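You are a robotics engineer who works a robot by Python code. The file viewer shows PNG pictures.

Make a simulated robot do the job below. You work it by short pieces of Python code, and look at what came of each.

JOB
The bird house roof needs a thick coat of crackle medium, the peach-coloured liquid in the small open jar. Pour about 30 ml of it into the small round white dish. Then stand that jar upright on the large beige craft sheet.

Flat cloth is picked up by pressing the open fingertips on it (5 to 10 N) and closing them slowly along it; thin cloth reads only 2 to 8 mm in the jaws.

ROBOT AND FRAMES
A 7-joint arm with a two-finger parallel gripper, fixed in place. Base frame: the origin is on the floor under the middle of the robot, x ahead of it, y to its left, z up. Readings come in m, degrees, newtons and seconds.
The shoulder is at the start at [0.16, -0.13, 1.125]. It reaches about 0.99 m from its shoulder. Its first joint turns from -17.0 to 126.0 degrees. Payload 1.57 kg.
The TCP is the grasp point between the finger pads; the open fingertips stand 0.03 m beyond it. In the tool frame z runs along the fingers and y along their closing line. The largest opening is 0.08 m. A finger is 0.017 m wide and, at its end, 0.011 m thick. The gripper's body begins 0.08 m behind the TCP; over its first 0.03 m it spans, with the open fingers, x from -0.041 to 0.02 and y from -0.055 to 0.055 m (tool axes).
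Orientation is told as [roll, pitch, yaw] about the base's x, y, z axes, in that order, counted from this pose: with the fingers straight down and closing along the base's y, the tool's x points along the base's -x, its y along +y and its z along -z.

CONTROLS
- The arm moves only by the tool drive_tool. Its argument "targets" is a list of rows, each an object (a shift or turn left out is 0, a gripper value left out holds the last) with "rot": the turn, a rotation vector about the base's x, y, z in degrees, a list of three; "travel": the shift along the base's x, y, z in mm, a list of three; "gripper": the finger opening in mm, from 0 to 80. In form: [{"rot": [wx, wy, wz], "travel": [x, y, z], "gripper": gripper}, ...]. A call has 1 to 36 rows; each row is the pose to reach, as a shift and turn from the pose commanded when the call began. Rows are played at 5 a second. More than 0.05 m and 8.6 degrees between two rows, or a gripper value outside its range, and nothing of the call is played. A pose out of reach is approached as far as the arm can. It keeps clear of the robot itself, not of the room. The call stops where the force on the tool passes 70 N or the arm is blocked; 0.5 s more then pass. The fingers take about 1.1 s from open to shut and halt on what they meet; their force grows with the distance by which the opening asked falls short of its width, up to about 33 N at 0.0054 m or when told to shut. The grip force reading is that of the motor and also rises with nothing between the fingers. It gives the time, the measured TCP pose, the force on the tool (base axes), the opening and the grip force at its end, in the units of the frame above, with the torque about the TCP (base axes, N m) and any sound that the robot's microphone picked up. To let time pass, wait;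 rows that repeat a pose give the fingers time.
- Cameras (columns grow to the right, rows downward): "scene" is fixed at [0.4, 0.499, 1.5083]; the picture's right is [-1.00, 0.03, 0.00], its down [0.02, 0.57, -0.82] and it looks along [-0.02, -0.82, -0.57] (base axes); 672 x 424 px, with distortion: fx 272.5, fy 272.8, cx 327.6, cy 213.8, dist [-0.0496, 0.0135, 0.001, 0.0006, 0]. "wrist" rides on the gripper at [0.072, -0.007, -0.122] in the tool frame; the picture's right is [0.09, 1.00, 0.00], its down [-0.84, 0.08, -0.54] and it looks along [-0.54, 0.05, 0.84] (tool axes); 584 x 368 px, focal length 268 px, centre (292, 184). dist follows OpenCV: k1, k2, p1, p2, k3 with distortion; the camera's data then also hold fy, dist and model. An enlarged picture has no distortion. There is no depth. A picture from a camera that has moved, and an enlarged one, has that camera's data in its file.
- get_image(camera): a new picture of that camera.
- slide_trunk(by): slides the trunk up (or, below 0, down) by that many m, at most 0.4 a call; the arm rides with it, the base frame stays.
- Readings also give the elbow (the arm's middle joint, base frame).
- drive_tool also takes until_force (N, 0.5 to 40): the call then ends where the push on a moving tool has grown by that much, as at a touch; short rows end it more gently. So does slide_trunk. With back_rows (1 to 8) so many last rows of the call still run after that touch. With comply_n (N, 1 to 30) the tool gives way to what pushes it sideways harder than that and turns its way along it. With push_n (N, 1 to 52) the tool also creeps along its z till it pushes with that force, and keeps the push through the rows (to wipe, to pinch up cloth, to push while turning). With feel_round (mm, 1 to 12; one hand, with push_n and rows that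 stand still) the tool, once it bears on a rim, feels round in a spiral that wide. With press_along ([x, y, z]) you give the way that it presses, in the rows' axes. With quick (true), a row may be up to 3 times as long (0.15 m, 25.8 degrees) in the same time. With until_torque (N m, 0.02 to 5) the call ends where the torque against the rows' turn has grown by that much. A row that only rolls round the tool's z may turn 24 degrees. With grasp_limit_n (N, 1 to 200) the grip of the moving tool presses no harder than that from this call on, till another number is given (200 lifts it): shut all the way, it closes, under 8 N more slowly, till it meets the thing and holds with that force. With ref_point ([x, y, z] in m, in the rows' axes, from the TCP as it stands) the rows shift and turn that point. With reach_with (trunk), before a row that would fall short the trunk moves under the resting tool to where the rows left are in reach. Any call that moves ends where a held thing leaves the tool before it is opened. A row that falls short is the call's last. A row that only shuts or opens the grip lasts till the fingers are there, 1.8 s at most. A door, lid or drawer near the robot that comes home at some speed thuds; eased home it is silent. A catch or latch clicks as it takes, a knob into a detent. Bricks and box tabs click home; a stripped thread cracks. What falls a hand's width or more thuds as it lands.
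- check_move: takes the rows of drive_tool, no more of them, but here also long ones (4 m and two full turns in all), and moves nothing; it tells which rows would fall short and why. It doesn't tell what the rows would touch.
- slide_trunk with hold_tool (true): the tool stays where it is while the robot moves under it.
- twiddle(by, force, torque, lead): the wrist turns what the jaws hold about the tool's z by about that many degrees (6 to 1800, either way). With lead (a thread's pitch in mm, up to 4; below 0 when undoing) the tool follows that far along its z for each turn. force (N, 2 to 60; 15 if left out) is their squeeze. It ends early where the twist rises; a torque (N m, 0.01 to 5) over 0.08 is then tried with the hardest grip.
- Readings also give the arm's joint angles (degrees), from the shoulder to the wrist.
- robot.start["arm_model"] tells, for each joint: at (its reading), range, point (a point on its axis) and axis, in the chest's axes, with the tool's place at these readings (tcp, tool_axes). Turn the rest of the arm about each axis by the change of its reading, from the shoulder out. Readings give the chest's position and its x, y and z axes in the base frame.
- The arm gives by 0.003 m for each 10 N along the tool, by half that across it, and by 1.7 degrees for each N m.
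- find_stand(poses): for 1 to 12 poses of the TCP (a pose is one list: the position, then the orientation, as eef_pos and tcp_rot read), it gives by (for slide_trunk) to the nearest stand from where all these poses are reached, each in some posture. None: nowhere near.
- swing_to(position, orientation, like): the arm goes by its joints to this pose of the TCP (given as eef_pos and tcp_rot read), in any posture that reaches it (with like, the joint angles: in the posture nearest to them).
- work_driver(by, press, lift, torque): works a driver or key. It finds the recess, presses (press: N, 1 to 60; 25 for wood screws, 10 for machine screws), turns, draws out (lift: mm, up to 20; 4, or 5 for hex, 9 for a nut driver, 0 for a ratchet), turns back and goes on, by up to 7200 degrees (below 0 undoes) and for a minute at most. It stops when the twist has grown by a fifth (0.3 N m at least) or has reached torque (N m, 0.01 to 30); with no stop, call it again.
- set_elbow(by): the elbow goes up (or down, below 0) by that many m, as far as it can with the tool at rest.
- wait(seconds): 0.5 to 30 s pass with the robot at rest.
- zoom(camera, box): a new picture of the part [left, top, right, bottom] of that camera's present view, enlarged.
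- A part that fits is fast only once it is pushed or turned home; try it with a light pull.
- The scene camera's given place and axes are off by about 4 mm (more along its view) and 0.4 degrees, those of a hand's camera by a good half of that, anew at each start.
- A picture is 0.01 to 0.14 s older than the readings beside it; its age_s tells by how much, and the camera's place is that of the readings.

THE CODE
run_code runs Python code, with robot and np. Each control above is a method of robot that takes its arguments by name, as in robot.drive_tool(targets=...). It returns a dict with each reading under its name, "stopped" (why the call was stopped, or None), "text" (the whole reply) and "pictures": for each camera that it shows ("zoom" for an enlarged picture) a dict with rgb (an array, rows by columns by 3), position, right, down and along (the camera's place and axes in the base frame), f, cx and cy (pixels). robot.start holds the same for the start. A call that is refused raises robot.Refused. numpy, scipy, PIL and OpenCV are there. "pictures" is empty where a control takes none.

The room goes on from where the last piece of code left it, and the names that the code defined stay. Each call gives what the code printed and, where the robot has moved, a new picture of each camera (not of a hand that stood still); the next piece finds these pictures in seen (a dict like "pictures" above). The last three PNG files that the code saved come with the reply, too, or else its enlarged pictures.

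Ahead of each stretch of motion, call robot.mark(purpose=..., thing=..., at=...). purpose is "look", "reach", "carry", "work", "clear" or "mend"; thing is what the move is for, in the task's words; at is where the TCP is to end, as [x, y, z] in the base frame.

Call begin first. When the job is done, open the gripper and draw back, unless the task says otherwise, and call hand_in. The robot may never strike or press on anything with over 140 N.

Request:
begin()

```text
The code runs in /workdir/runs/start0.
time: 0.0
eef_pos: [0.7088, -0.035, 1.0626]
tcp_rot: [-0.2, 0.0, 0.1]
contact_force: [-0.8, -0.2, 1.2]
wrist_torque: [0.01, 0.04, -0.02]
opening: 0.0798
grasp_force: 0.0
joint angles: [-12.9, 30.4, -4.3, 93.1, 2.6, 56.6, 7.7]
elbow: [0.3932, -0.0809, 1.4532]
trunk travel left (down, up): [-0.7, 0.09]
chest position: [0.1601, -0.0014, 1.1241]
chest axes: [[1.0, 0.0002, -0.0006], [-0.0002, 1.0, -0.0003], [0.0006, 0.0003, 1.0]]
at 0 s; pictures: scene, wrist
```

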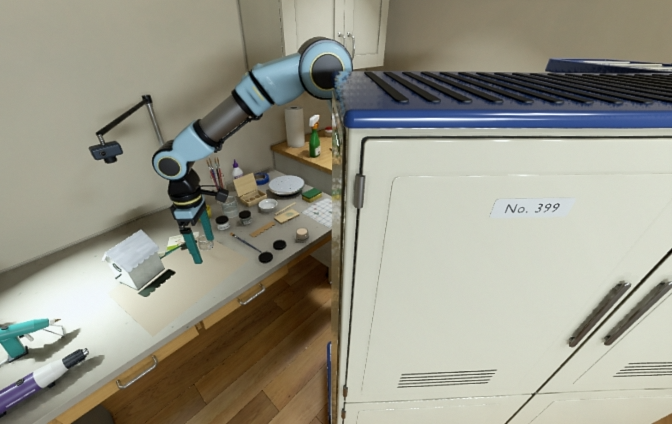

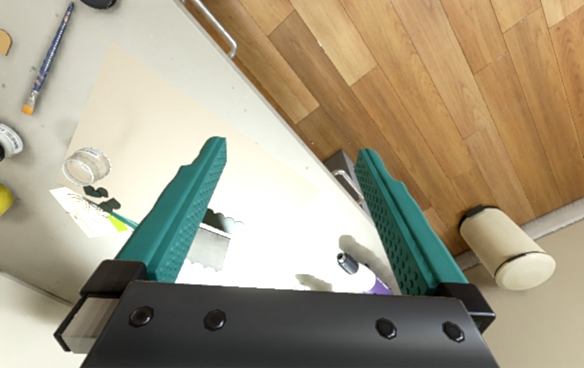

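```python
import json
from PIL import Image
s=robot.start
print({k:v for k,v in s.items() if k not in('pictures','text')})
for c,p in s['pictures'].items():
    print(c,{k:v for k,v in p.items() if k!='rgb'})
z1=robot.zoom(camera='scene',box=[190,150,340,280])
z2=robot.zoom(camera='scene',box=[80,190,270,350])
z3=robot.zoom(camera='wrist',box=[0,0,260,280])
for z in (z1,z2,z3):
    print({k:v for k,v in z['pictures']['zoom'].items() if k!='rgb'}, z['pictures']['zoom']['rgb'].shape)
```

```text
{'stopped': None, 'time': 0.0, 'eef_pos': [0.7088, -0.035, 1.0626], 'tcp_rot': [-0.2, 0.0, 0.1], 'contact_force': [-0.8, -0.2, 1.2], 'wrist_torque': [0.01, 0.04, -0.02], 'opening': 0.0798, 'grasp_force': 0.0, 'joint angles': [-12.9, 30.4, -4.3, 93.1, 2.6, 56.6, 7.7], 'elbow': [0.3932, -0.0809, 1.4532], 'trunk travel left (down, up)': [-0.7, 0.09], 'chest position': [0.1601, -0.0014, 1.1241], 'chest axes': [[1.0, 0.0002, -0.0006], [-0.0002, 1.0, -0.0003], [0.0006, 0.0003, 1.0]], 'arm_model': {'at': [-12.87, 30.38, -4.33, 93.1, 2.6, 56.62, 7.71], 'range': [[-15.0, 124.0], [-18.0, 155.0], [-147.0, 147.0], [2.0, 147.0], [-164.0, 164.0], [-115.0, 115.0], [-172.0, 172.0]], 'point': [[-0.0006, -0.1303, -0.0996], [-0.0006, -0.1303, 0.0004], [0.0589, -0.1168, 0.1047], [0.2312, -0.0804, 0.3284], [0.3468, -0.063, 0.2981], [0.5479, -0.0358, 0.1646], [0.5479, -0.0358, 0.0946]], 'axis': [[0.0006, 0.0003, -1.0], [-0.2228, 0.9749, 0.0002], [0.4926, 0.1124, 0.863], [-0.1586, 0.9866, -0.038], [0.8278, 0.1119, -0.5497], [-0.134, 0.991, -0.0001], [0.0006, -0.0001, -1.0]], 'slides': [False, False, False, False, False, False, False], 'tcp': [0.548, -0.0358, -0.0604], 'tool_axes': [[-1.0, 0.0001, -0.0006], [0.0001, 1.0, -0.0001], [0.0006, -0.0001, -1.0]]}}
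scene {'position': array([0.4   , 0.499 , 1.5083]), 'right': array([-0.9996,  0.0272,  0.    ]), 'down': array([ 0.0154,  0.5653, -0.8248]), 'along': array([-0.0224, -0.8245, -0.5655]), 'f': 272.5, 'cx': 327.6, 'cy': 213.8, 'fy': 272.8, 'dist': array([-0.0496,  0.0135,  0.001 ,  0.0006,  0.    ]), 'model': 'radial', 'age_s': 0.083}
wrist {'position': array([ 0.6368, -0.0414,  1.1864]), 'right': array([-9.100e-02,  9.958e-01,  6.000e-04]), 'down': array([0.8365, 0.0761, 0.5426]), 'along': array([ 0.5403,  0.0499, -0.84  ]), 'f': 268.0, 'cx': 292.0, 'cy': 184.0, 'age_s': 0.028}
{'position': array([0.4   , 0.499 , 1.5083]), 'right': array([-0.9996,  0.0272,  0.    ]), 'down': array([ 0.0154,  0.5653, -0.8248]), 'along': array([-0.0224, -0.8245, -0.5655]), 'f': 873.0, 'cx': 540.0, 'cy': 207.7, 'age_s': 0.083} (422, 672, 3)
{'position': array([0.4   , 0.499 , 1.5083]), 'right': array([-0.9996,  0.0272,  0.    ]), 'down': array([ 0.0154,  0.5653, -0.8248]), 'along': array([-0.0224, -0.8245, -0.5655]), 'f': 692.5, 'cx': 737.1, 'cy': 63.2, 'age_s': 0.083} (422, 672, 3)
{'position': array([ 0.6368, -0.0414,  1.1864]), 'right': array([-9.100e-02,  9.958e-01,  6.000e-04]), 'down': array([0.8365, 0.0761, 0.5426]), 'along': array([ 0.5403,  0.0499, -0.84  ]), 'f': 352.2, 'cx': 383.8, 'cy': 241.8, 'age_s': 0.028} (368, 584, 3)
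at 0 s; pictures: 002_zoom.png, 003_zoom.png, 004_zoom.png
```

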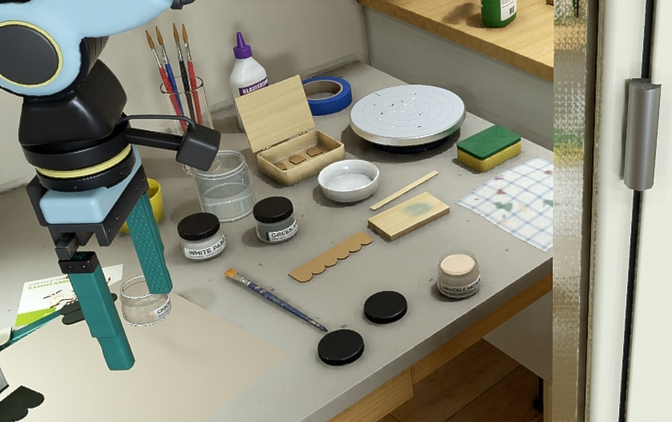

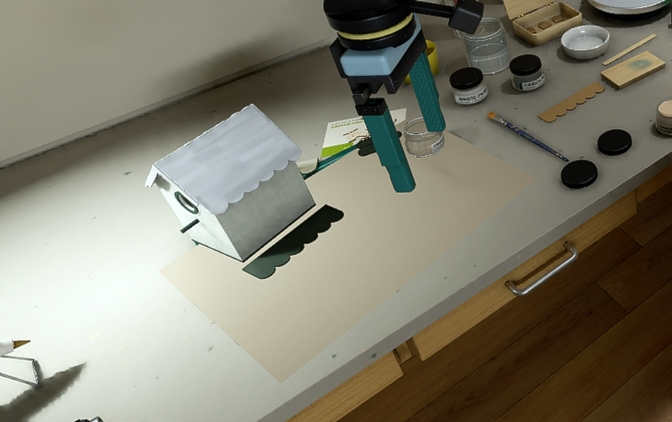

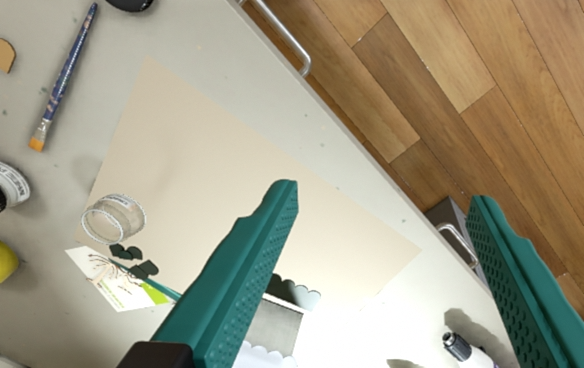

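```python
z4=robot.zoom(camera='scene',box=[280,218,328,250])
z5=robot.zoom(camera='scene',box=[245,190,300,225])
z6=robot.zoom(camera='scene',box=[185,225,240,260])
for z in (z4,z5,z6):
    print({k:v for k,v in z['pictures']['zoom'].items() if k in('f','cx','cy')}, z['pictures']['zoom']['rgb'].shape)
```

```text
{'f': 3592.3, 'cx': 647.3, 'cy': -55.6} (422, 672, 3)
{'f': 3268.2, 'cx': 999.3, 'cy': 287.3} (422, 672, 3)
{'f': 3229.8, 'cx': 1715.5, 'cy': -132.5} (422, 672, 3)
at 0 s; pictures: 005_zoom.png, 006_zoom.png, 007_zoom.png
```

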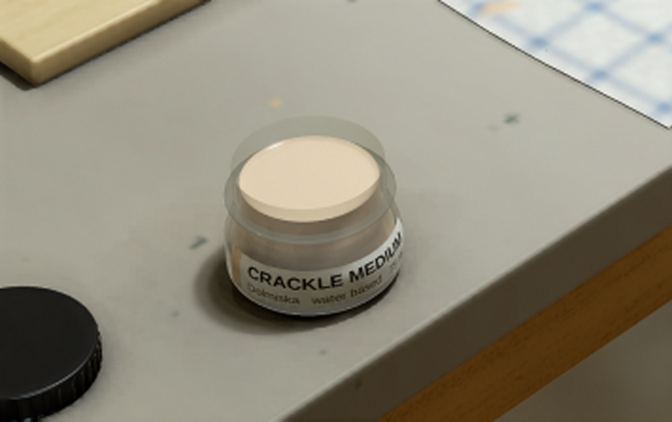

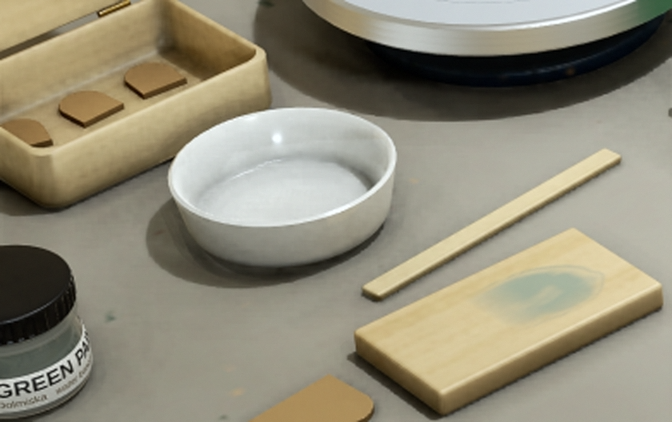

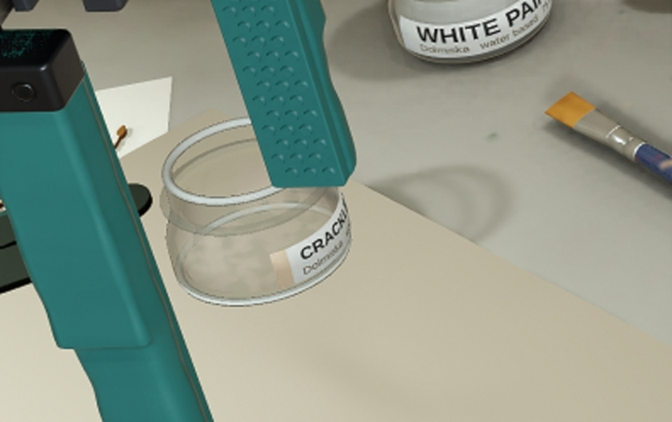

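```python
import cv2
def ray(p,u,v):
    fx=p['f']; fy=p.get('fy',fx)
    if 'dist' in p and p['dist'] is not None:
        K=np.array([[fx,0,p['cx']],[0,fy,p['cy']],[0,0,1.]])
        x,y=cv2.undistortPoints(np.array([[[u,v]]],float),K,np.array(p['dist']))[0,0]
    else:
        x=(u-p['cx'])/fx; y=(v-p['cy'])/fy
    d=np.array(p['right'])*x+np.array(p['down'])*y+np.array(p['along'])
    return np.array(p['position'],float),d/np.linalg.norm(d)
def onz(p,u,v,z):
    o,d=ray(p,u,v); return o+d*(z-o[2])/d[2]
def tri(*obs):
    A=np.zeros((3,3));b=np.zeros(3);R=[]
    for p,u,v in obs:
        o,d=ray(p,u,v);M=np.eye(3)-np.outer(d,d);A+=M;b+=M@o;R.append((o,M))
    X=np.linalg.solve(A,b)
    return X,[round(float(np.linalg.norm(M@(X-o))),4) for o,M in R]
def proj(p,X):
    X=np.atleast_2d(X)-np.array(p['position'])
    x=X@p['right'];y=X@p['down'];z=X@p['along']
    x=x/z;y=y/z
    if 'dist' in p and p['dist'] is not None:
        k1,k2,p1,p2,k3=p['dist'];r2=x*x+y*y;f=1+k1*r2+k2*r2*r2+k3*r2**3
        x,y=x*f+2*p1*x*y+p2*(r2+2*x*x),y*f+p1*(r2+2*y*y)+2*p2*x*y
    return np.c_[x*p['f']+p['cx'],y*p.get('fy',p['f'])+p['cy']]
np.set_printoptions(precision=4,suppress=True)
Z=lambda z:z['pictures']['zoom']
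P1,P2,P3,P4,P5,P6=map(Z,(z1,z2,z3,z4,z5,z6))
print('brush tip',tri((P1,229,272),(P3,36,148)))
print('brush end',tri((P1,327,331),(P3,95,3)))
print('sheet corner a',tri((P2,535,177),(P3,149,54)))
print('sheet corner b',tri((P2,281,382),(P3,423,251)))
z7=robot.zoom(camera='wrist',box=[0,0,130,130])
z8=robot.zoom(camera='wrist',box=[40,130,140,240])
z9=robot.zoom(camera='scene',box=[220,222,295,272])
P7,P8,P9=map(Z,(z7,z8,z9))
```

```text
brush tip (array([ 0.8221, -0.4875,  0.7274]), [0.0049, 0.0049])
brush end (array([ 0.6529, -0.3444,  0.7412]), [0.0019, 0.0019])
sheet corner a (array([ 0.6933, -0.2913,  0.7575]), [0.0027, 0.0027])
sheet corner b (array([0.9108, 0.0406, 0.7669]), [0.0053, 0.0053])
at 0 s; pictures: 008_zoom.png, 009_zoom.png, 010_zoom.png
```

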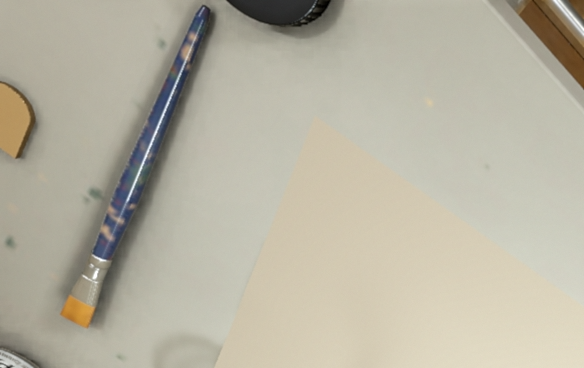

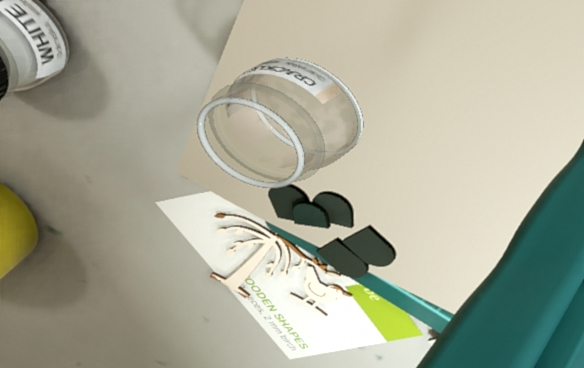

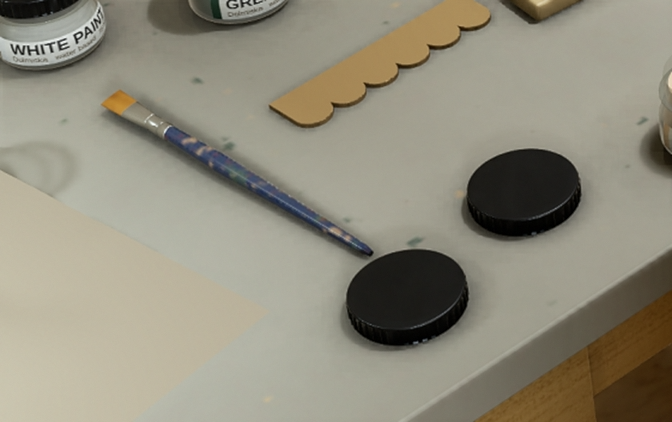

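```python
print('brush end',tri((P9,372,254),(P7,206,6)))
print('brush tip1',tri((P9,101,104),(P7,87,328)))
print('brush tip2',tri((P9,121,90),(P7,60,314)))
print('corner',tri((P9,269,312),(P7,317,117)))
print('speck',tri((P9,268,399),(P7,429,102)))
print('speck2',tri((P9,229,146),(P7,95,193)))
print('speck3',tri((P9,197,81),(P7,10,242)))
print('speck4',tri((P9,348,219),(P7,161,44)))
print('speck5',tri((P9,64,121),(P7,121,357)))
for zt in (0.73,0.75,0.77):
    print('--',zt)
    print('jar bottom front',onz(P4,312,318,zt),'L',onz(P4,226,268,zt),'R',onz(P4,406,260,zt))
    print('jar top', onz(P4,314,165,zt+0.045), onz(P4,231,168,zt+0.045),onz(P4,397,168,zt+0.045))
    print('dish rim',onz(P5,283,167,zt+0.025),onz(P5,168,180,zt+0.025),onz(P5,397,153,zt+0.025))
    print('sheet',onz(P2,535,177,zt),onz(P2,281,382,zt),onz(P2,160,270,zt))
    print('empty',onz(P6,262,255,zt))
    print('table edge',onz(P1,304,421,zt),onz(P1,552,256,zt))
```

```text
brush end (array([ 0.6524, -0.3437,  0.7412]), [0.0022, 0.0022])
brush tip1 (array([ 0.8274, -0.4825,  0.7288]), [0.0043, 0.0043])
brush tip2 (array([ 0.822 , -0.5   ,  0.7242]), [0.0042, 0.0042])
corner (array([ 0.6952, -0.3022,  0.743 ]), [0.0033, 0.0033])
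speck (array([ 0.6823, -0.2409,  0.7477]), [0.0035, 0.0035])
speck2 (array([ 0.7487, -0.4468,  0.7265]), [0.0027, 0.0027])
speck3 (array([ 0.7856, -0.5217,  0.7125]), [0.0025, 0.0025])
speck4 (array([ 0.6708, -0.3754,  0.7362]), [0.0025, 0.0025])
speck5 (array([ 0.8436, -0.4675,  0.7301]), [0.0048, 0.0048])
-- 0.73
jar bottom front [ 0.4866 -0.4191  0.73  ] L [ 0.517  -0.4459  0.73  ] R [ 0.4562 -0.4485  0.73  ]
jar top [ 0.4848 -0.444   0.775 ] [ 0.5122 -0.4431  0.775 ] [ 0.4573 -0.4416  0.775 ]
dish rim [ 0.6761 -0.6993  0.755 ] [ 0.7237 -0.6902  0.755 ] [ 0.6284 -0.7094  0.755 ]
sheet [ 0.7018 -0.322   0.73  ] [0.9295 0.0196 0.73  ] [ 1.1816 -0.1514  0.73  ]
empty [ 0.9028 -0.4017  0.73  ]
table edge [ 0.6553 -0.2049  0.73  ] [ 0.3551 -0.5107  0.73  ]
-- 0.75
jar bottom front [ 0.4844 -0.3955  0.75  ] L [ 0.514  -0.4216  0.75  ] R [ 0.4548 -0.4242  0.75  ]
jar top [ 0.4825 -0.4182  0.795 ] [ 0.5092 -0.4174  0.795 ] [ 0.4557 -0.4159  0.795 ]
dish rim [ 0.6687 -0.6675  0.775 ] [ 0.7151 -0.6586  0.775 ] [ 0.6223 -0.6773  0.775 ]
sheet [ 0.6941 -0.3009  0.75  ] [0.9159 0.0319 0.75  ] [ 1.1615 -0.1346  0.75  ]
empty [ 0.8899 -0.3785  0.75  ]
table edge [ 0.6487 -0.1868  0.75  ] [ 0.3562 -0.4848  0.75  ]
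-- 0.77
jar bottom front [ 0.4822 -0.3719  0.77  ] L [ 0.511  -0.3974  0.77  ] R [ 0.4533 -0.3998  0.77  ]
jar top [ 0.4802 -0.3925  0.815 ] [ 0.5061 -0.3917  0.815 ] [ 0.4542 -0.3903  0.815 ]
dish rim [ 0.6614 -0.6357  0.795 ] [ 0.7065 -0.6271  0.795 ] [ 0.6163 -0.6452  0.795 ]
sheet [ 0.6863 -0.2798  0.77  ] [0.9023 0.0443 0.77  ] [ 1.1414 -0.1179  0.77  ]
empty [ 0.877  -0.3554  0.77  ]
table edge [ 0.6422 -0.1688  0.77  ] [ 0.3574 -0.4588  0.77  ]
at 0 s; pictures: none, as the robot has not moved
```

```python
z10=robot.zoom(camera='scene',box=[205,155,335,237]);P10=Z(z10)
print(P10['f'],P10['cx'],P10['cy'])
print(s['text'])
```

```text
1388.6 633.6 303.3
time: 0.0
eef_pos: [0.7088, -0.035, 1.0626]
tcp_rot: [-0.2, 0.0, 0.1]
contact_force: [-0.8, -0.2, 1.2]
wrist_torque: [0.01, 0.04, -0.02]
opening: 0.0798
grasp_force: 0.0
joint angles: [-12.9, 30.4, -4.3, 93.1, 2.6, 56.6, 7.7]
elbow: [0.3932, -0.0809, 1.4532]
trunk travel left (down, up): [-0.7, 0.09]
chest position: [0.1601, -0.0014, 1.1241]
chest axes: [[1.0, 0.0002, -0.0006], [-0.0002, 1.0, -0.0003], [0.0006, 0.0003, 1.0]]
at 0 s; pictures: 011_zoom.png
```

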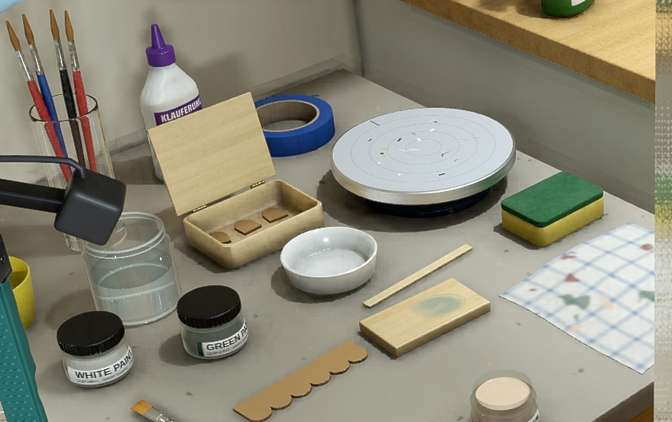

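```python
zt=0.74
for n,(u,v,h) in dict(boxfl=(233,268,0),boxfr=(325,224,0),boxbl=(186,240,0),lidtl=(147,130,.11),lidtr=(250,92,.11),hingeL=(179,216,.03),hingeR=(275,176,.03),wheel=(424,149,.05),wheelL=(332,160,.05),wheelR=(516,140,.05),green=(209,303,.05),white=(90,331,.05),glass=(122,238,.085),sponge=(552,197,.03),block=(426,312,.012),dish=(329,252,.025),lid1=(0,0,0)).items():
    print(n,onz(P10,u,v,zt+h))
print(onz(P9,524,183,zt+.012),onz(P9,407,289,zt+.012))
from scipy.spatial.transform import Rotation as Rot
R0=np.diag([-1.,1,-1])
def rpy2R(r): return Rot.from_euler('xyz',r,degrees=True).as_matrix()@R0
def R2rpy(R): return Rot.from_matrix(R@R0.T).as_euler('xyz',degrees=True)
def toolR(phi,tilt):
    # camera side (tool +x) towards azimuth phi; tilt>0: hand's body leans towards phi
    return Rot.from_euler('z',phi+180,degrees=True).as_matrix()@Rot.from_euler('y',-tilt,degrees=True).as_matrix()@R0
print(toolR(0,30))
state=dict(s)
def row(p,R,p0=None,R_0=None,g=None):
    p0=np.array(state['eef_pos']) if p0 is None else p0
    R_0=rpy2R(state['tcp_rot']) if R_0 is None else R_0
    r={'rot':[float(x) for x in np.degrees(Rot.from_matrix(R@R_0.T).as_rotvec())],'travel':[float(x) for x in (np.array(p)-p0)*1000]}
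    if g is not None: r['gripper']=float(g)
    return r
for phi in (90,60,43,20):
    rows=[row([0.485,-0.43,0.95],toolR(phi,-25)),row([0.485,-0.43,0.77],toolR(phi,-25)),row([0.485,-0.43,0.85],toolR(phi,-25)),row([0.64,-0.71,0.82],toolR(phi,-25)),row([0.65,-0.70,0.81],toolR(phi,45)),row([0.65,-0.70,0.85],toolR(phi,-25)),row([0.8,-0.2,0.85],toolR(phi,-25)),row([0.8,-0.2,0.77],toolR(phi,-25))]
    print(phi,robot.check_move(targets=rows)['text'])
```

```text
boxfl [ 0.7747 -0.6957  0.74  ]
boxfr [ 0.6947 -0.7798  0.74  ]
boxbl [ 0.8353 -0.7512  0.74  ]
lidtl [ 0.8639 -0.7884  0.85  ]
lidtr [ 0.7761 -0.8745  0.85  ]
hingeL [ 0.8368 -0.75    0.77  ]
hingeR [ 0.7532 -0.8323  0.77  ]
wheel [ 0.5922 -0.8523  0.79  ]
wheelL [ 0.6888 -0.8299  0.79  ]
wheelR [ 0.4927 -0.8706  0.79  ]
green [ 0.7599 -0.5593  0.79  ]
white [ 0.8557 -0.5179  0.79  ]
glass [ 0.8478 -0.6181  0.825 ]
sponge [ 0.4517 -0.7787  0.77  ]
block [ 0.5685 -0.5944  0.752 ]
dish [ 0.6727 -0.6838  0.765 ]
lid1 [ 1.258  -1.4158  0.74  ]
[ 0.5797 -0.3846  0.752 ] [ 0.6264 -0.3087  0.752 ]
[[ 0.866 -0.    -0.5  ]
 [-0.    -1.     0.   ]
 [-0.5    0.    -0.866]]
90 would fall short: row 4, 5, 6, 7 (row 4: the arm is stretched; short by 0.073 m and 0.0 degrees; another posture of the arm reaches the last pose; with reach_with the robot looks for a place from which the rows are in reach)
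60 would fall short: row 4, 5, 6 (row 4: the arm is stretched; short by 0.034 m and 0.0 degrees; another posture of the arm reaches the last pose; with reach_with the robot looks for a place from which the rows are in reach)
43 would fall short: row 4, 5, 6 (row 4: the arm is stretched; short by 0.006 m and 0.0 degrees; another posture of the arm reaches the last pose; with reach_with the robot looks for a place from which the rows are in reach)
20 would fall short: row 5, 6 (row 5: the arm is stretched; short by 0.009 m and 52.0 degrees; another posture of the arm reaches the last pose; with reach_with the robot looks for a place from which the rows are in reach)
at 0 s; pictures: scene, wrist
```

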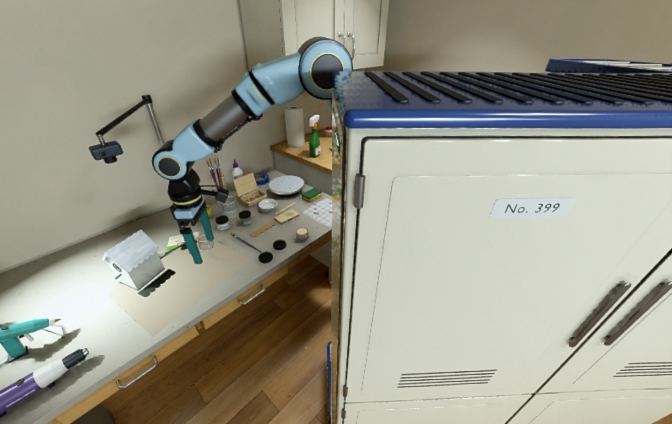

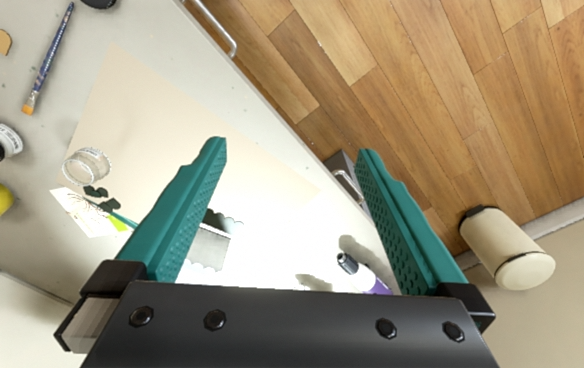

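```python
AM=s['arm_model']
pts=np.array(AM['point']);print(np.linalg.norm(pts[3]-pts[1]),np.linalg.norm(pts[5]-pts[3]),np.linalg.norm(np.array(AM['tcp'])-pts[5]))
for phi in (180,165,150):
  for t0 in (0,10,15):
    dv=np.array([np.cos(np.radians(phi)),np.sin(np.radians(phi)),0])
    D=np.array([0.675,-0.69,0.82])-dv*0.04
    rows=[row([0.485,-0.43,0.92],toolR(180,0)),row([0.485,-0.43,0.77],toolR(180,0)),row([0.485,-0.43,0.83],toolR(180,0)),row(D,toolR(phi,t0)),row(D-[0,0,.01],toolR(phi,65)),row(D,toolR(phi,t0)),row([0.8,-0.2,0.85],toolR(180,0)),row([0.8,-0.2,0.77],toolR(180,0))]
    print(phi,t0,robot.check_move(targets=rows)['text'])
z=robot.zoom(camera='scene',box=[270,20,420,150])
z=robot.zoom(camera='scene',box=[230,220,430,424])
```

```text
0.4047286127765123 0.35933061378067976 0.22500002222222112
180 0 would fall short: row 4, 5, 6 (row 4: the arm is stretched; short by 0.029 m and 0.0 degrees; another posture of the arm reaches the last pose; with reach_with the robot looks for a place from which the rows are in reach)
180 10 every row is in reach
180 15 every row is in reach
165 0 would fall short: row 4, 5, 6, 7 (row 4: the arm is stretched; short by 0.036 m and 1.0 degrees; another posture of the arm reaches the last pose; with reach_with the robot looks for a place from which the rows are in reach)
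165 10 would fall short: row 4 (row 4: the arm is stretched; short by 0.004 m and 0.0 degrees; another posture of the arm reaches the last pose; with reach_with the robot looks for a place from which the rows are in reach)
165 15 every row is in reach
150 0 would fall short: row 4, 5, 6, 7 (row 4: the arm is stretched; short by 0.041 m and 3.0 degrees; another posture of the arm reaches the last pose; with reach_with the robot looks for a place from which the rows are in reach)
150 10 would fall short: row 4 (row 4: the arm is stretched; short by 0.004 m and 0.0 degrees; another posture of the arm reaches the last pose; with reach_with the robot looks for a place from which the rows are in reach)
150 15 every row is in reach
at 0 s; pictures: scene, wrist, 026_zoom.png, 027_zoom.png
```

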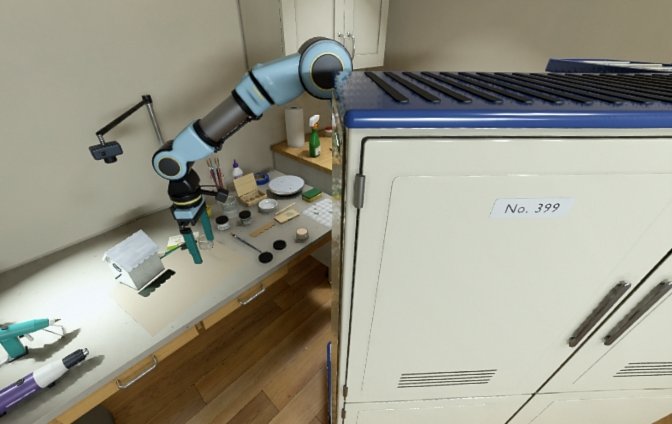

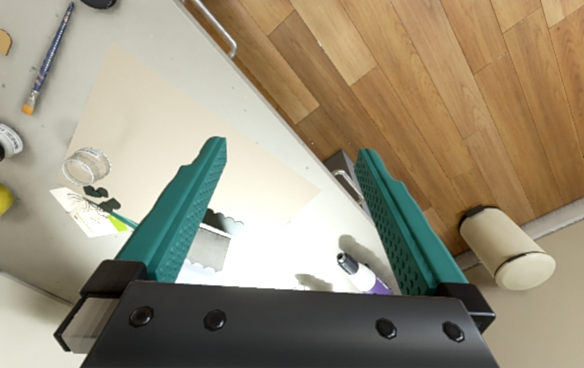

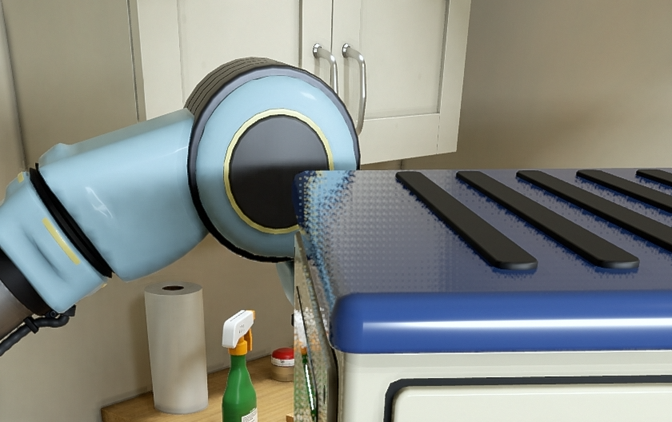

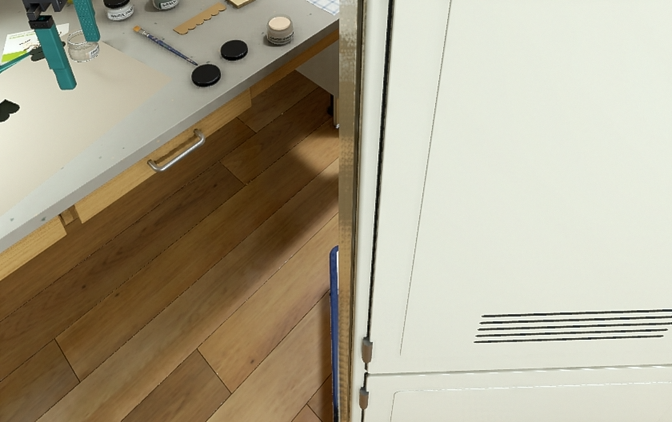

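```python
from scipy.spatial.transform import Slerp
from scipy.interpolate import CubicSpline
cmd={'p':np.array(s['eef_pos']),'R':rpy2R([0,0,0])}
LOG=[]
def show(r):
    print({k:r.get(k) for k in('stopped','time','eef_pos','tcp_rot','contact_force','wrist_torque','opening','grasp_force','joint angles')})
    extra=[k for k in r if k not in('stopped','time','eef_pos','tcp_rot','contact_force','wrist_torque','opening','grasp_force','joint angles','text','pictures','elbow','trunk travel left (down, up)','chest position','chest axes')]
    if extra: print({k:r[k] for k in extra})
def ease(n,a=0.3):
    t=np.linspace(0,1,2001);v=np.clip(np.minimum(t,1-t)/a,0,1);v=0.5-0.5*np.cos(np.pi*v)
    c=np.cumsum(v);c=(c-c[0])/(c[-1]-c[0]);return np.interp(np.arange(1,n+1)/n,t,c)
def mkrows(poses,g=None):
    return [row(p,R,cmd['p'],cmd['R'],g[i] if isinstance(g,(list,np.ndarray)) else g) for i,(p,R) in enumerate(poses)]
def play(poses,g=None,**kw):
    global state
    r=robot.drive_tool(targets=mkrows(poses,g),**kw)
    if r['stopped']: cmd['p']=np.array(r['eef_pos']);cmd['R']=rpy2R(r['tcp_rot'])
    else: cmd['p']=np.array(poses[-1][0],float);cmd['R']=poses[-1][1]
    state=r;LOG.append(r);show(r);return r
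def line(p,R,n,a=0.3):
    sl=Slerp([0,1],Rot.from_matrix([cmd['R'],R]))
    return [(cmd['p']+(np.array(p)-cmd['p'])*u,sl(u).as_matrix()) for u in ease(n,a)]
def bez(ctrl,R,n,a=0.3):
    C=np.array([cmd['p']]+[np.array(c,float) for c in ctrl]);t=np.linspace(0,1,400)
    from math import comb
    m=len(C)-1;B=sum(comb(m,i)*((1-t)**(m-i)*t**i)[:,None]*C[i] for i in range(m+1))
    L=np.r_[0,np.cumsum(np.linalg.norm(np.diff(B,axis=0),axis=1))];L/=L[-1]
    sl=Slerp([0,1],Rot.from_matrix([cmd['R'],R]))
    return [(np.array([np.interp(u,L,B[:,k]) for k in range(3)]),sl(u).as_matrix()) for u in ease(n,a)]
def maxstep(poses):
    P=np.array([cmd['p']]+[p for p,_ in poses]);return np.linalg.norm(np.diff(P,axis=0),axis=1).max()
H=[0.485,-0.43,0.90]
path=bez([[0.53,-0.38,1.02],H],toolR(180,0),17)
print(maxstep(path),robot.check_move(targets=mkrows(path))['text'])
robot.mark(purpose='reach',thing='small open jar of crackle medium',at=H)
r=play(path,80)
W1=r['pictures'].get('wrist')
```

```text
0.041690879877303154 every row is in reach
{'stopped': None, 'time': 4.2, 'eef_pos': [0.4851, -0.4308, 0.9006], 'tcp_rot': [-0.2, 0.1, 0.1], 'contact_force': [-0.6, 0.4, -0.1], 'wrist_torque': [0.0, 0.01, 0.02], 'opening': 0.0798, 'grasp_force': 0.1, 'joint angles': [42.3, 34.4, -0.4, 121.3, 0.5, 24.3, -43.1]}
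{"joints allow a turn about the tool's z of": [270.0, -190.0]}
at 4 s; pictures: scene, wrist
```

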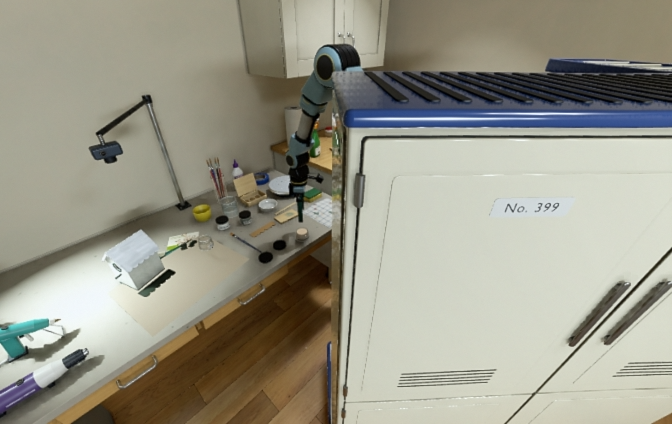

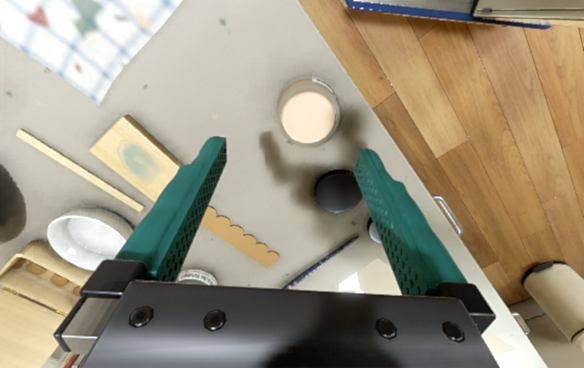

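```python
A1=Z(robot.zoom(camera='wrist',box=[260,68,360,152]))
A2=Z(robot.zoom(camera='wrist',box=[30,195,160,280]))
A3=Z(robot.zoom(camera='wrist',box=[0,70,300,290]))
for p in (A1,A2,A3): print({k:v for k,v in p.items() if k!='rgb'})
```

```text
{'position': array([ 0.4134, -0.4367,  1.0225]), 'right': array([-0.0916,  0.9958,  0.0007]), 'down': array([0.8382, 0.0768, 0.5399]), 'along': array([ 0.5375,  0.0501, -0.8417]), 'f': 1174.0, 'cx': 213.1, 'cy': 508.2, 'age_s': 0.028}
{'position': array([ 0.4134, -0.4367,  1.0225]), 'right': array([-0.0916,  0.9958,  0.0007]), 'down': array([0.8382, 0.0768, 0.5399]), 'along': array([ 0.5375,  0.0501, -0.8417]), 'f': 1160.2, 'cx': 1144.9, 'cy': -47.6, 'age_s': 0.028}
{'position': array([ 0.4134, -0.4367,  1.0225]), 'right': array([-0.0916,  0.9958,  0.0007]), 'down': array([0.8382, 0.0768, 0.5399]), 'along': array([ 0.5375,  0.0501, -0.8417]), 'f': 448.3, 'cx': 488.4, 'cy': 190.7, 'age_s': 0.028}
at 4 s; pictures: 032_zoom.png, 033_zoom.png, 034_zoom.png
```

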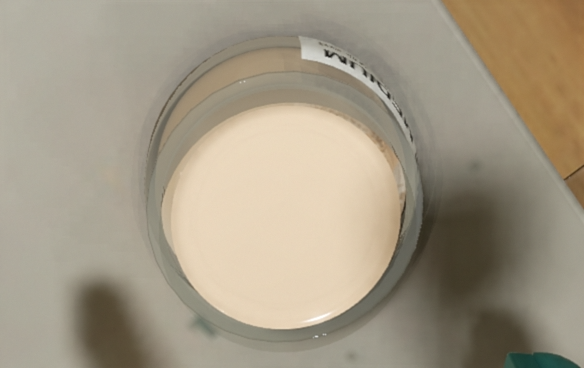

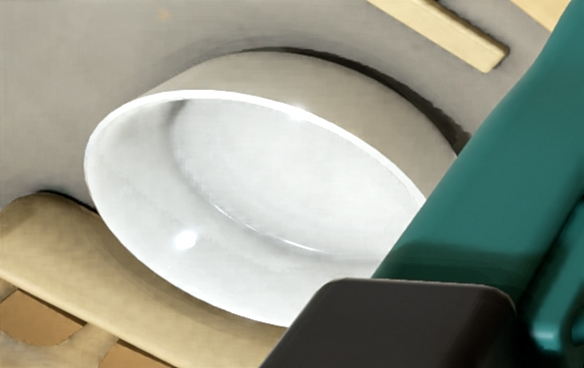

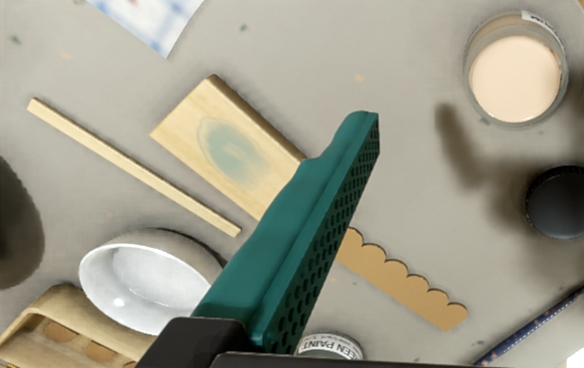

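```python
A4=Z(robot.zoom(camera='wrist',box=[195,195,385,315]))
B1=Z(robot.zoom(camera='scene',box=[262,195,328,245]))
B2=Z(robot.zoom(camera='scene',box=[280,218,328,250]))
for p in (A4,B1,B2): print({k:v for k,v in p.items() if k in('f','cx','cy')})
```

```text
{'f': 821.8, 'cx': 298.1, 'cy': -33.7}
{'f': 2294.4, 'cx': 611.1, 'cy': 159.0}
{'f': 3592.3, 'cx': 647.3, 'cy': -55.6}
at 4 s; pictures: 035_zoom.png, 036_zoom.png, 037_zoom.png
```

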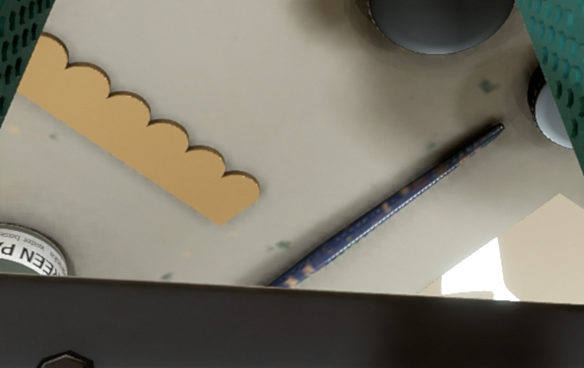

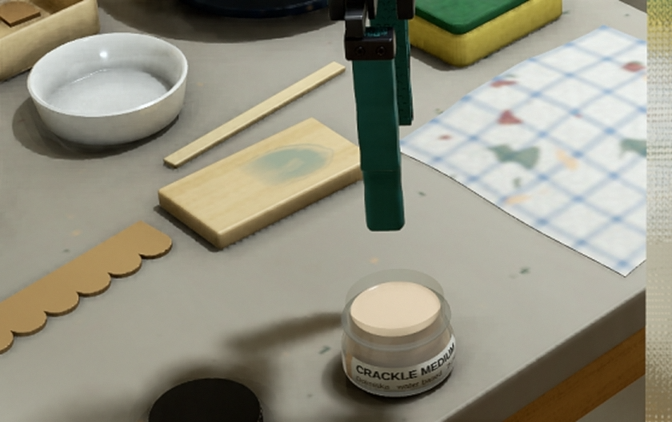

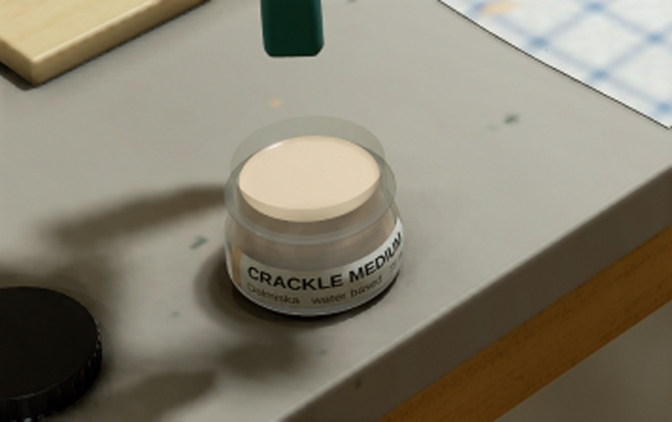

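```python
from scipy.optimize import least_squares
def tag(p,kind,st=None):
    p['kind']=kind
    if kind=='w':
        p['Rt']=rpy2R(st['tcp_rot']);p['tcp']=np.array(st['eef_pos'])
    return p
for p in (P1,P2,P4,P5,P6,P9,P10,B1,B2): tag(p,'s')
for p in (P3,P7,P8): tag(p,'w',s)
S1=r
for p in (A1,A2,A3,A4): tag(p,'w',S1)
def corr(p,c):
    q=dict(p)
    if p['kind']=='s':
        dR=Rot.from_rotvec(np.radians(c[3:6])).as_matrix();dp=c[0:3]
    else:
        dR=Rot.from_rotvec(p['Rt']@np.radians(c[9:12])).as_matrix();dp=p['Rt']@c[6:9]
    q['position']=p['position']+dp
    for k in('right','down','along'): q[k]=dR@p[k]
    return q
# features: (height over table or None, observations)
F=[(0,[(P4,276,103),(A3,359,78)]),(0,[(P4,512,119),(A3,242,28)]),(0,[(P4,197,243),(A1,203,326)]),
(0,[(P4,320,343),(A1,474,165)]),(0,[(P4,205,314),(A1,351,357)]),
(0.001,[(P10,499,294),(A3,165,57)]),
(None,[(P5,362,287),(A2,485,73)]),(None,[(P5,603,149),(A3,27,110)]),(None,[(P5,573,228),(A3,150,135)]),
(None,[(P9,372,254),(P7,206,6),(A4,504,125)]),
(0,[(P9,269,312),(P7,317,117),(A4,559,193)]),
(0,[(P9,268,399),(P7,429,102)]),
(0,[(P9,229,146),(P7,95,193),(A4,283,244)]),
(0,[(P9,197,81),(P7,10,242),(A4,167,276)]),
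(0,[(P9,348,219),(P7,161,44),(A4,431,146)]),
(0,[(P9,414,241),(A4,487,86)]),
(0,[(P9,64,121),(P7,121,357)]),
(0.002,[(P9,269,105),(P7,17,157),(A4,222,225)]),
(0,[(P2,281,382),(P3,423,251)]),
(0,[(P5,237,392),(A4,15,130)]),
]
sig=np.array([.004,.005,.004,.4,.4,.4,.002,.002,.002,.25,.25,.25])
def solve(F):
    X0=np.array([tri(*o)[0] for h,o in F])
    def res(x):
        c=x[:12];zt=x[12];X=x[13:].reshape(-1,3);out=list(c/sig)
        for (h,o),Xi in zip(F,X):
            if h is not None: out.append((Xi[2]-zt-h)/0.0005)
            for p,u,v in o:
                sc=max(1.0,p['f']/272*0.2) if p['kind']=='s' else max(1.5,p['f']/268*0.7)
                out+=list((proj(corr(p,c),Xi)[0]-[u,v])/sc)
        return np.array(out)
    sol=least_squares(res,np.r_[np.zeros(12),0.74,X0.ravel()],x_scale='jac',loss='soft_l1')
    cov=np.linalg.inv(sol.jac.T@sol.jac)
    print('c',sol.x[:12],'zt',sol.x[12],'+-',np.sqrt(cov[12,12]),'rms',np.sqrt(np.mean(sol.fun**2)),'max',np.abs(sol.fun).max())
    return sol
sol=solve(F);CC=sol.x[:12];ZT=sol.x[12];print(sol.x[13:].reshape(-1,3))
def fitcirc(obs,x0,c=None,fix={}):
    c=CC if c is None else c
    def full(x):
        y=np.array(x,float)
        for k,v in fix.items(): y[k]=v
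        return y
    def res(x):
        y=full(x);out=[]
        t=np.linspace(0,2*np.pi,1440)
        C=np.c_[y[0]+y[3]*np.cos(t),y[1]+y[3]*np.sin(t),np.full_like(t,y[2])]
        for p,uv in obs:
            U=proj(corr(p,c),C)
            for q in uv:
                i=np.argmin(np.linalg.norm(U[:-1]-q,axis=1));T=U[i+1]-U[i-1 if i>0 else -2];T/=np.linalg.norm(T)
                out.append(T[0]*(q[1]-U[i,1])-T[1]*(q[0]-U[i,0]))
        return np.array(out)
    so=least_squares(res,x0,diff_step=1e-4,x_scale=0.001);y=full(so.x)
    return y,round(float(np.sqrt(np.mean(so.fun**2))),2)
print('dish rim outer',fitcirc([(P5,[(168,181),(397,153),(300,107),(250,226),(200,135),(350,207),(360,117),(195,215)]),(A2,[(84,165),(180,89),(300,118),(400,178),(130,245),(200,297),(280,326),(110,115)])],[.675,-.69,.765,.047]))
print('jar liquid',fitcirc([(P4,[(238,174),(380,169),(310,135),(310,208)]),(A1,[(171,218),(399,215),(285,103),(285,329)])],[.485,-.43,.78,.023]))
print('jar rim',fitcirc([(P4,[(231,162),(385,155),(310,116)]),(A1,[(146,222),(418,215),(285,351)])],[.485,-.43,.79,.026]))
```

```text
c [ 0.0015  0.0094  0.0022 -0.339  -0.2506  0.0249  0.0004 -0.0008  0.0005
 -0.1267 -0.0072  0.1623] zt 0.7597254511463257 +- 0.002233014607684549 rms 6.875477875860412 max 58.83934978969271
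[[ 0.5077 -0.5058  0.7597]
 [ 0.4822 -0.5687  0.7596]
 [ 0.5292 -0.4287  0.7596]
 [ 0.4851 -0.3721  0.76  ]
 [ 0.5319 -0.3921  0.7597]
 [ 0.5051 -0.6173  0.7608]
 [ 0.6359 -0.6052  0.7623]
 [ 0.5452 -0.7105  0.7617]
 [ 0.5513 -0.6336  0.7707]
 [ 0.652  -0.3268  0.7622]
 [ 0.6945 -0.2903  0.7596]
 [ 0.6829 -0.2334  0.7597]
 [ 0.741  -0.4148  0.7597]
 [ 0.7705 -0.4707  0.7596]
 [ 0.6693 -0.3551  0.7598]
 [ 0.6335 -0.3377  0.7597]
 [ 0.8326 -0.4382  0.7597]
 [ 0.7264 -0.445   0.7618]
 [ 0.9192  0.0391  0.7598]
 [ 0.6757 -0.5368  0.7597]]
dish rim outer (array([ 0.6743, -0.6621,  0.7864,  0.0464]), 2.4)
jar liquid (array([ 0.4887, -0.416 ,  0.7982,  0.0224]), 3.39)
jar rim (array([ 0.4895, -0.4166,  0.7998,  0.0262]), 2.06)
at 4 s; pictures: none, as the robot has not moved
```

```python
def resid(F,sol):
    for i,((h,o),Xi) in enumerate(zip(F,sol.x[13:].reshape(-1,3))):
        print(i,[np.round(proj(corr(p,sol.x[:12]),Xi)[0]-[u,v],1).tolist() for p,u,v in o])
resid(F,sol)
```

```text
0 [[0.3, -0.8], [0.2, 0.2]]
1 [[-155.4, -120.8], [1.0, -3.8]]
2 [[1.1, -0.8], [0.5, 1.2]]
3 [[2.7, 6.8], [-1.8, 1.6]]
4 [[-24.1, -1.0], [0.6, -7.0]]
5 [[0.6, 0.9], [-0.5, 0.9]]
6 [[-0.1, -0.1], [0.1, -0.2]]
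7 [[-0.0, -0.1], [0.0, -0.0]]
8 [[0.1, 0.1], [-0.0, 0.1]]
9 [[-0.2, -0.4], [0.5, -0.3], [-0.2, -0.1]]
10 [[-0.3, -0.0], [-0.6, -0.4], [0.6, 0.6]]
11 [[-0.3, 0.1], [-0.2, -0.3]]
12 [[0.4, -0.2], [0.2, 0.2], [0.1, 0.6]]
13 [[0.7, -0.5], [0.6, 0.1], [-0.0, 1.1]]
14 [[-0.6, 0.3], [-0.1, -0.6], [-0.3, -0.2]]
15 [[0.4, 0.4], [-0.3, 0.6]]
16 [[-0.0, -0.2], [0.2, -0.1]]
17 [[0.4, 0.5], [0.1, 0.7], [-0.5, -0.4]]
18 [[-0.3, 0.3], [-1.7, -1.6]]
19 [[0.2, 0.1], [-0.1, 0.3]]
at 4 s; pictures: none, as the robot has not moved
```

```python
F=[f for i,f in enumerate(F) if i not in(1,3,4)]
sol=solve(F);CC=sol.x[:12];ZT=sol.x[12]
def big(p,name,k=2,circs=[],box=None,gain=None):
    im=p['rgb'].astype(np.float32)
    if gain: im=np.clip((im-gain[0])*255/(gain[1]-gain[0]),0,255)
    im=cv2.resize(im.astype(np.uint8),None,fx=k,fy=k,interpolation=cv2.INTER_CUBIC)
    t=np.linspace(0,2*np.pi,72)
    for c in circs:
        C=np.c_[c[0]+c[3]*np.cos(t),c[1]+c[3]*np.sin(t),np.full_like(t,c[2])] if np.ndim(c)==1 else c
        for u,v in proj(corr(p,CC),C): cv2.circle(im,(int(round((u+.5)*k-.5)),int(round((v+.5)*k-.5))),1,(255,0,0),-1)
    if box: im=im[box[1]*k:box[3]*k,box[0]*k:box[2]*k]
    Image.fromarray(im).save(name)
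big(P4,'a.png',4,box=[200,100,440,330],gain=(40,240))
big(A1,'b.png',3,box=[120,20,450,368],gain=(40,250))
big(P6,'c.png',4,box=[140,100,380,330],gain=(40,240))
```

```text
c [ 0.0012  0.0091  0.0031 -0.2761 -0.2266  0.0203  0.0003 -0.0007  0.0006
 -0.1496  0.0833  0.1522] zt 0.7592124587179775 +- 0.0023064193086946173 rms 0.342153735977947 max 1.8127119212199982
at 4 s; pictures: a.png, b.png, c.png
```

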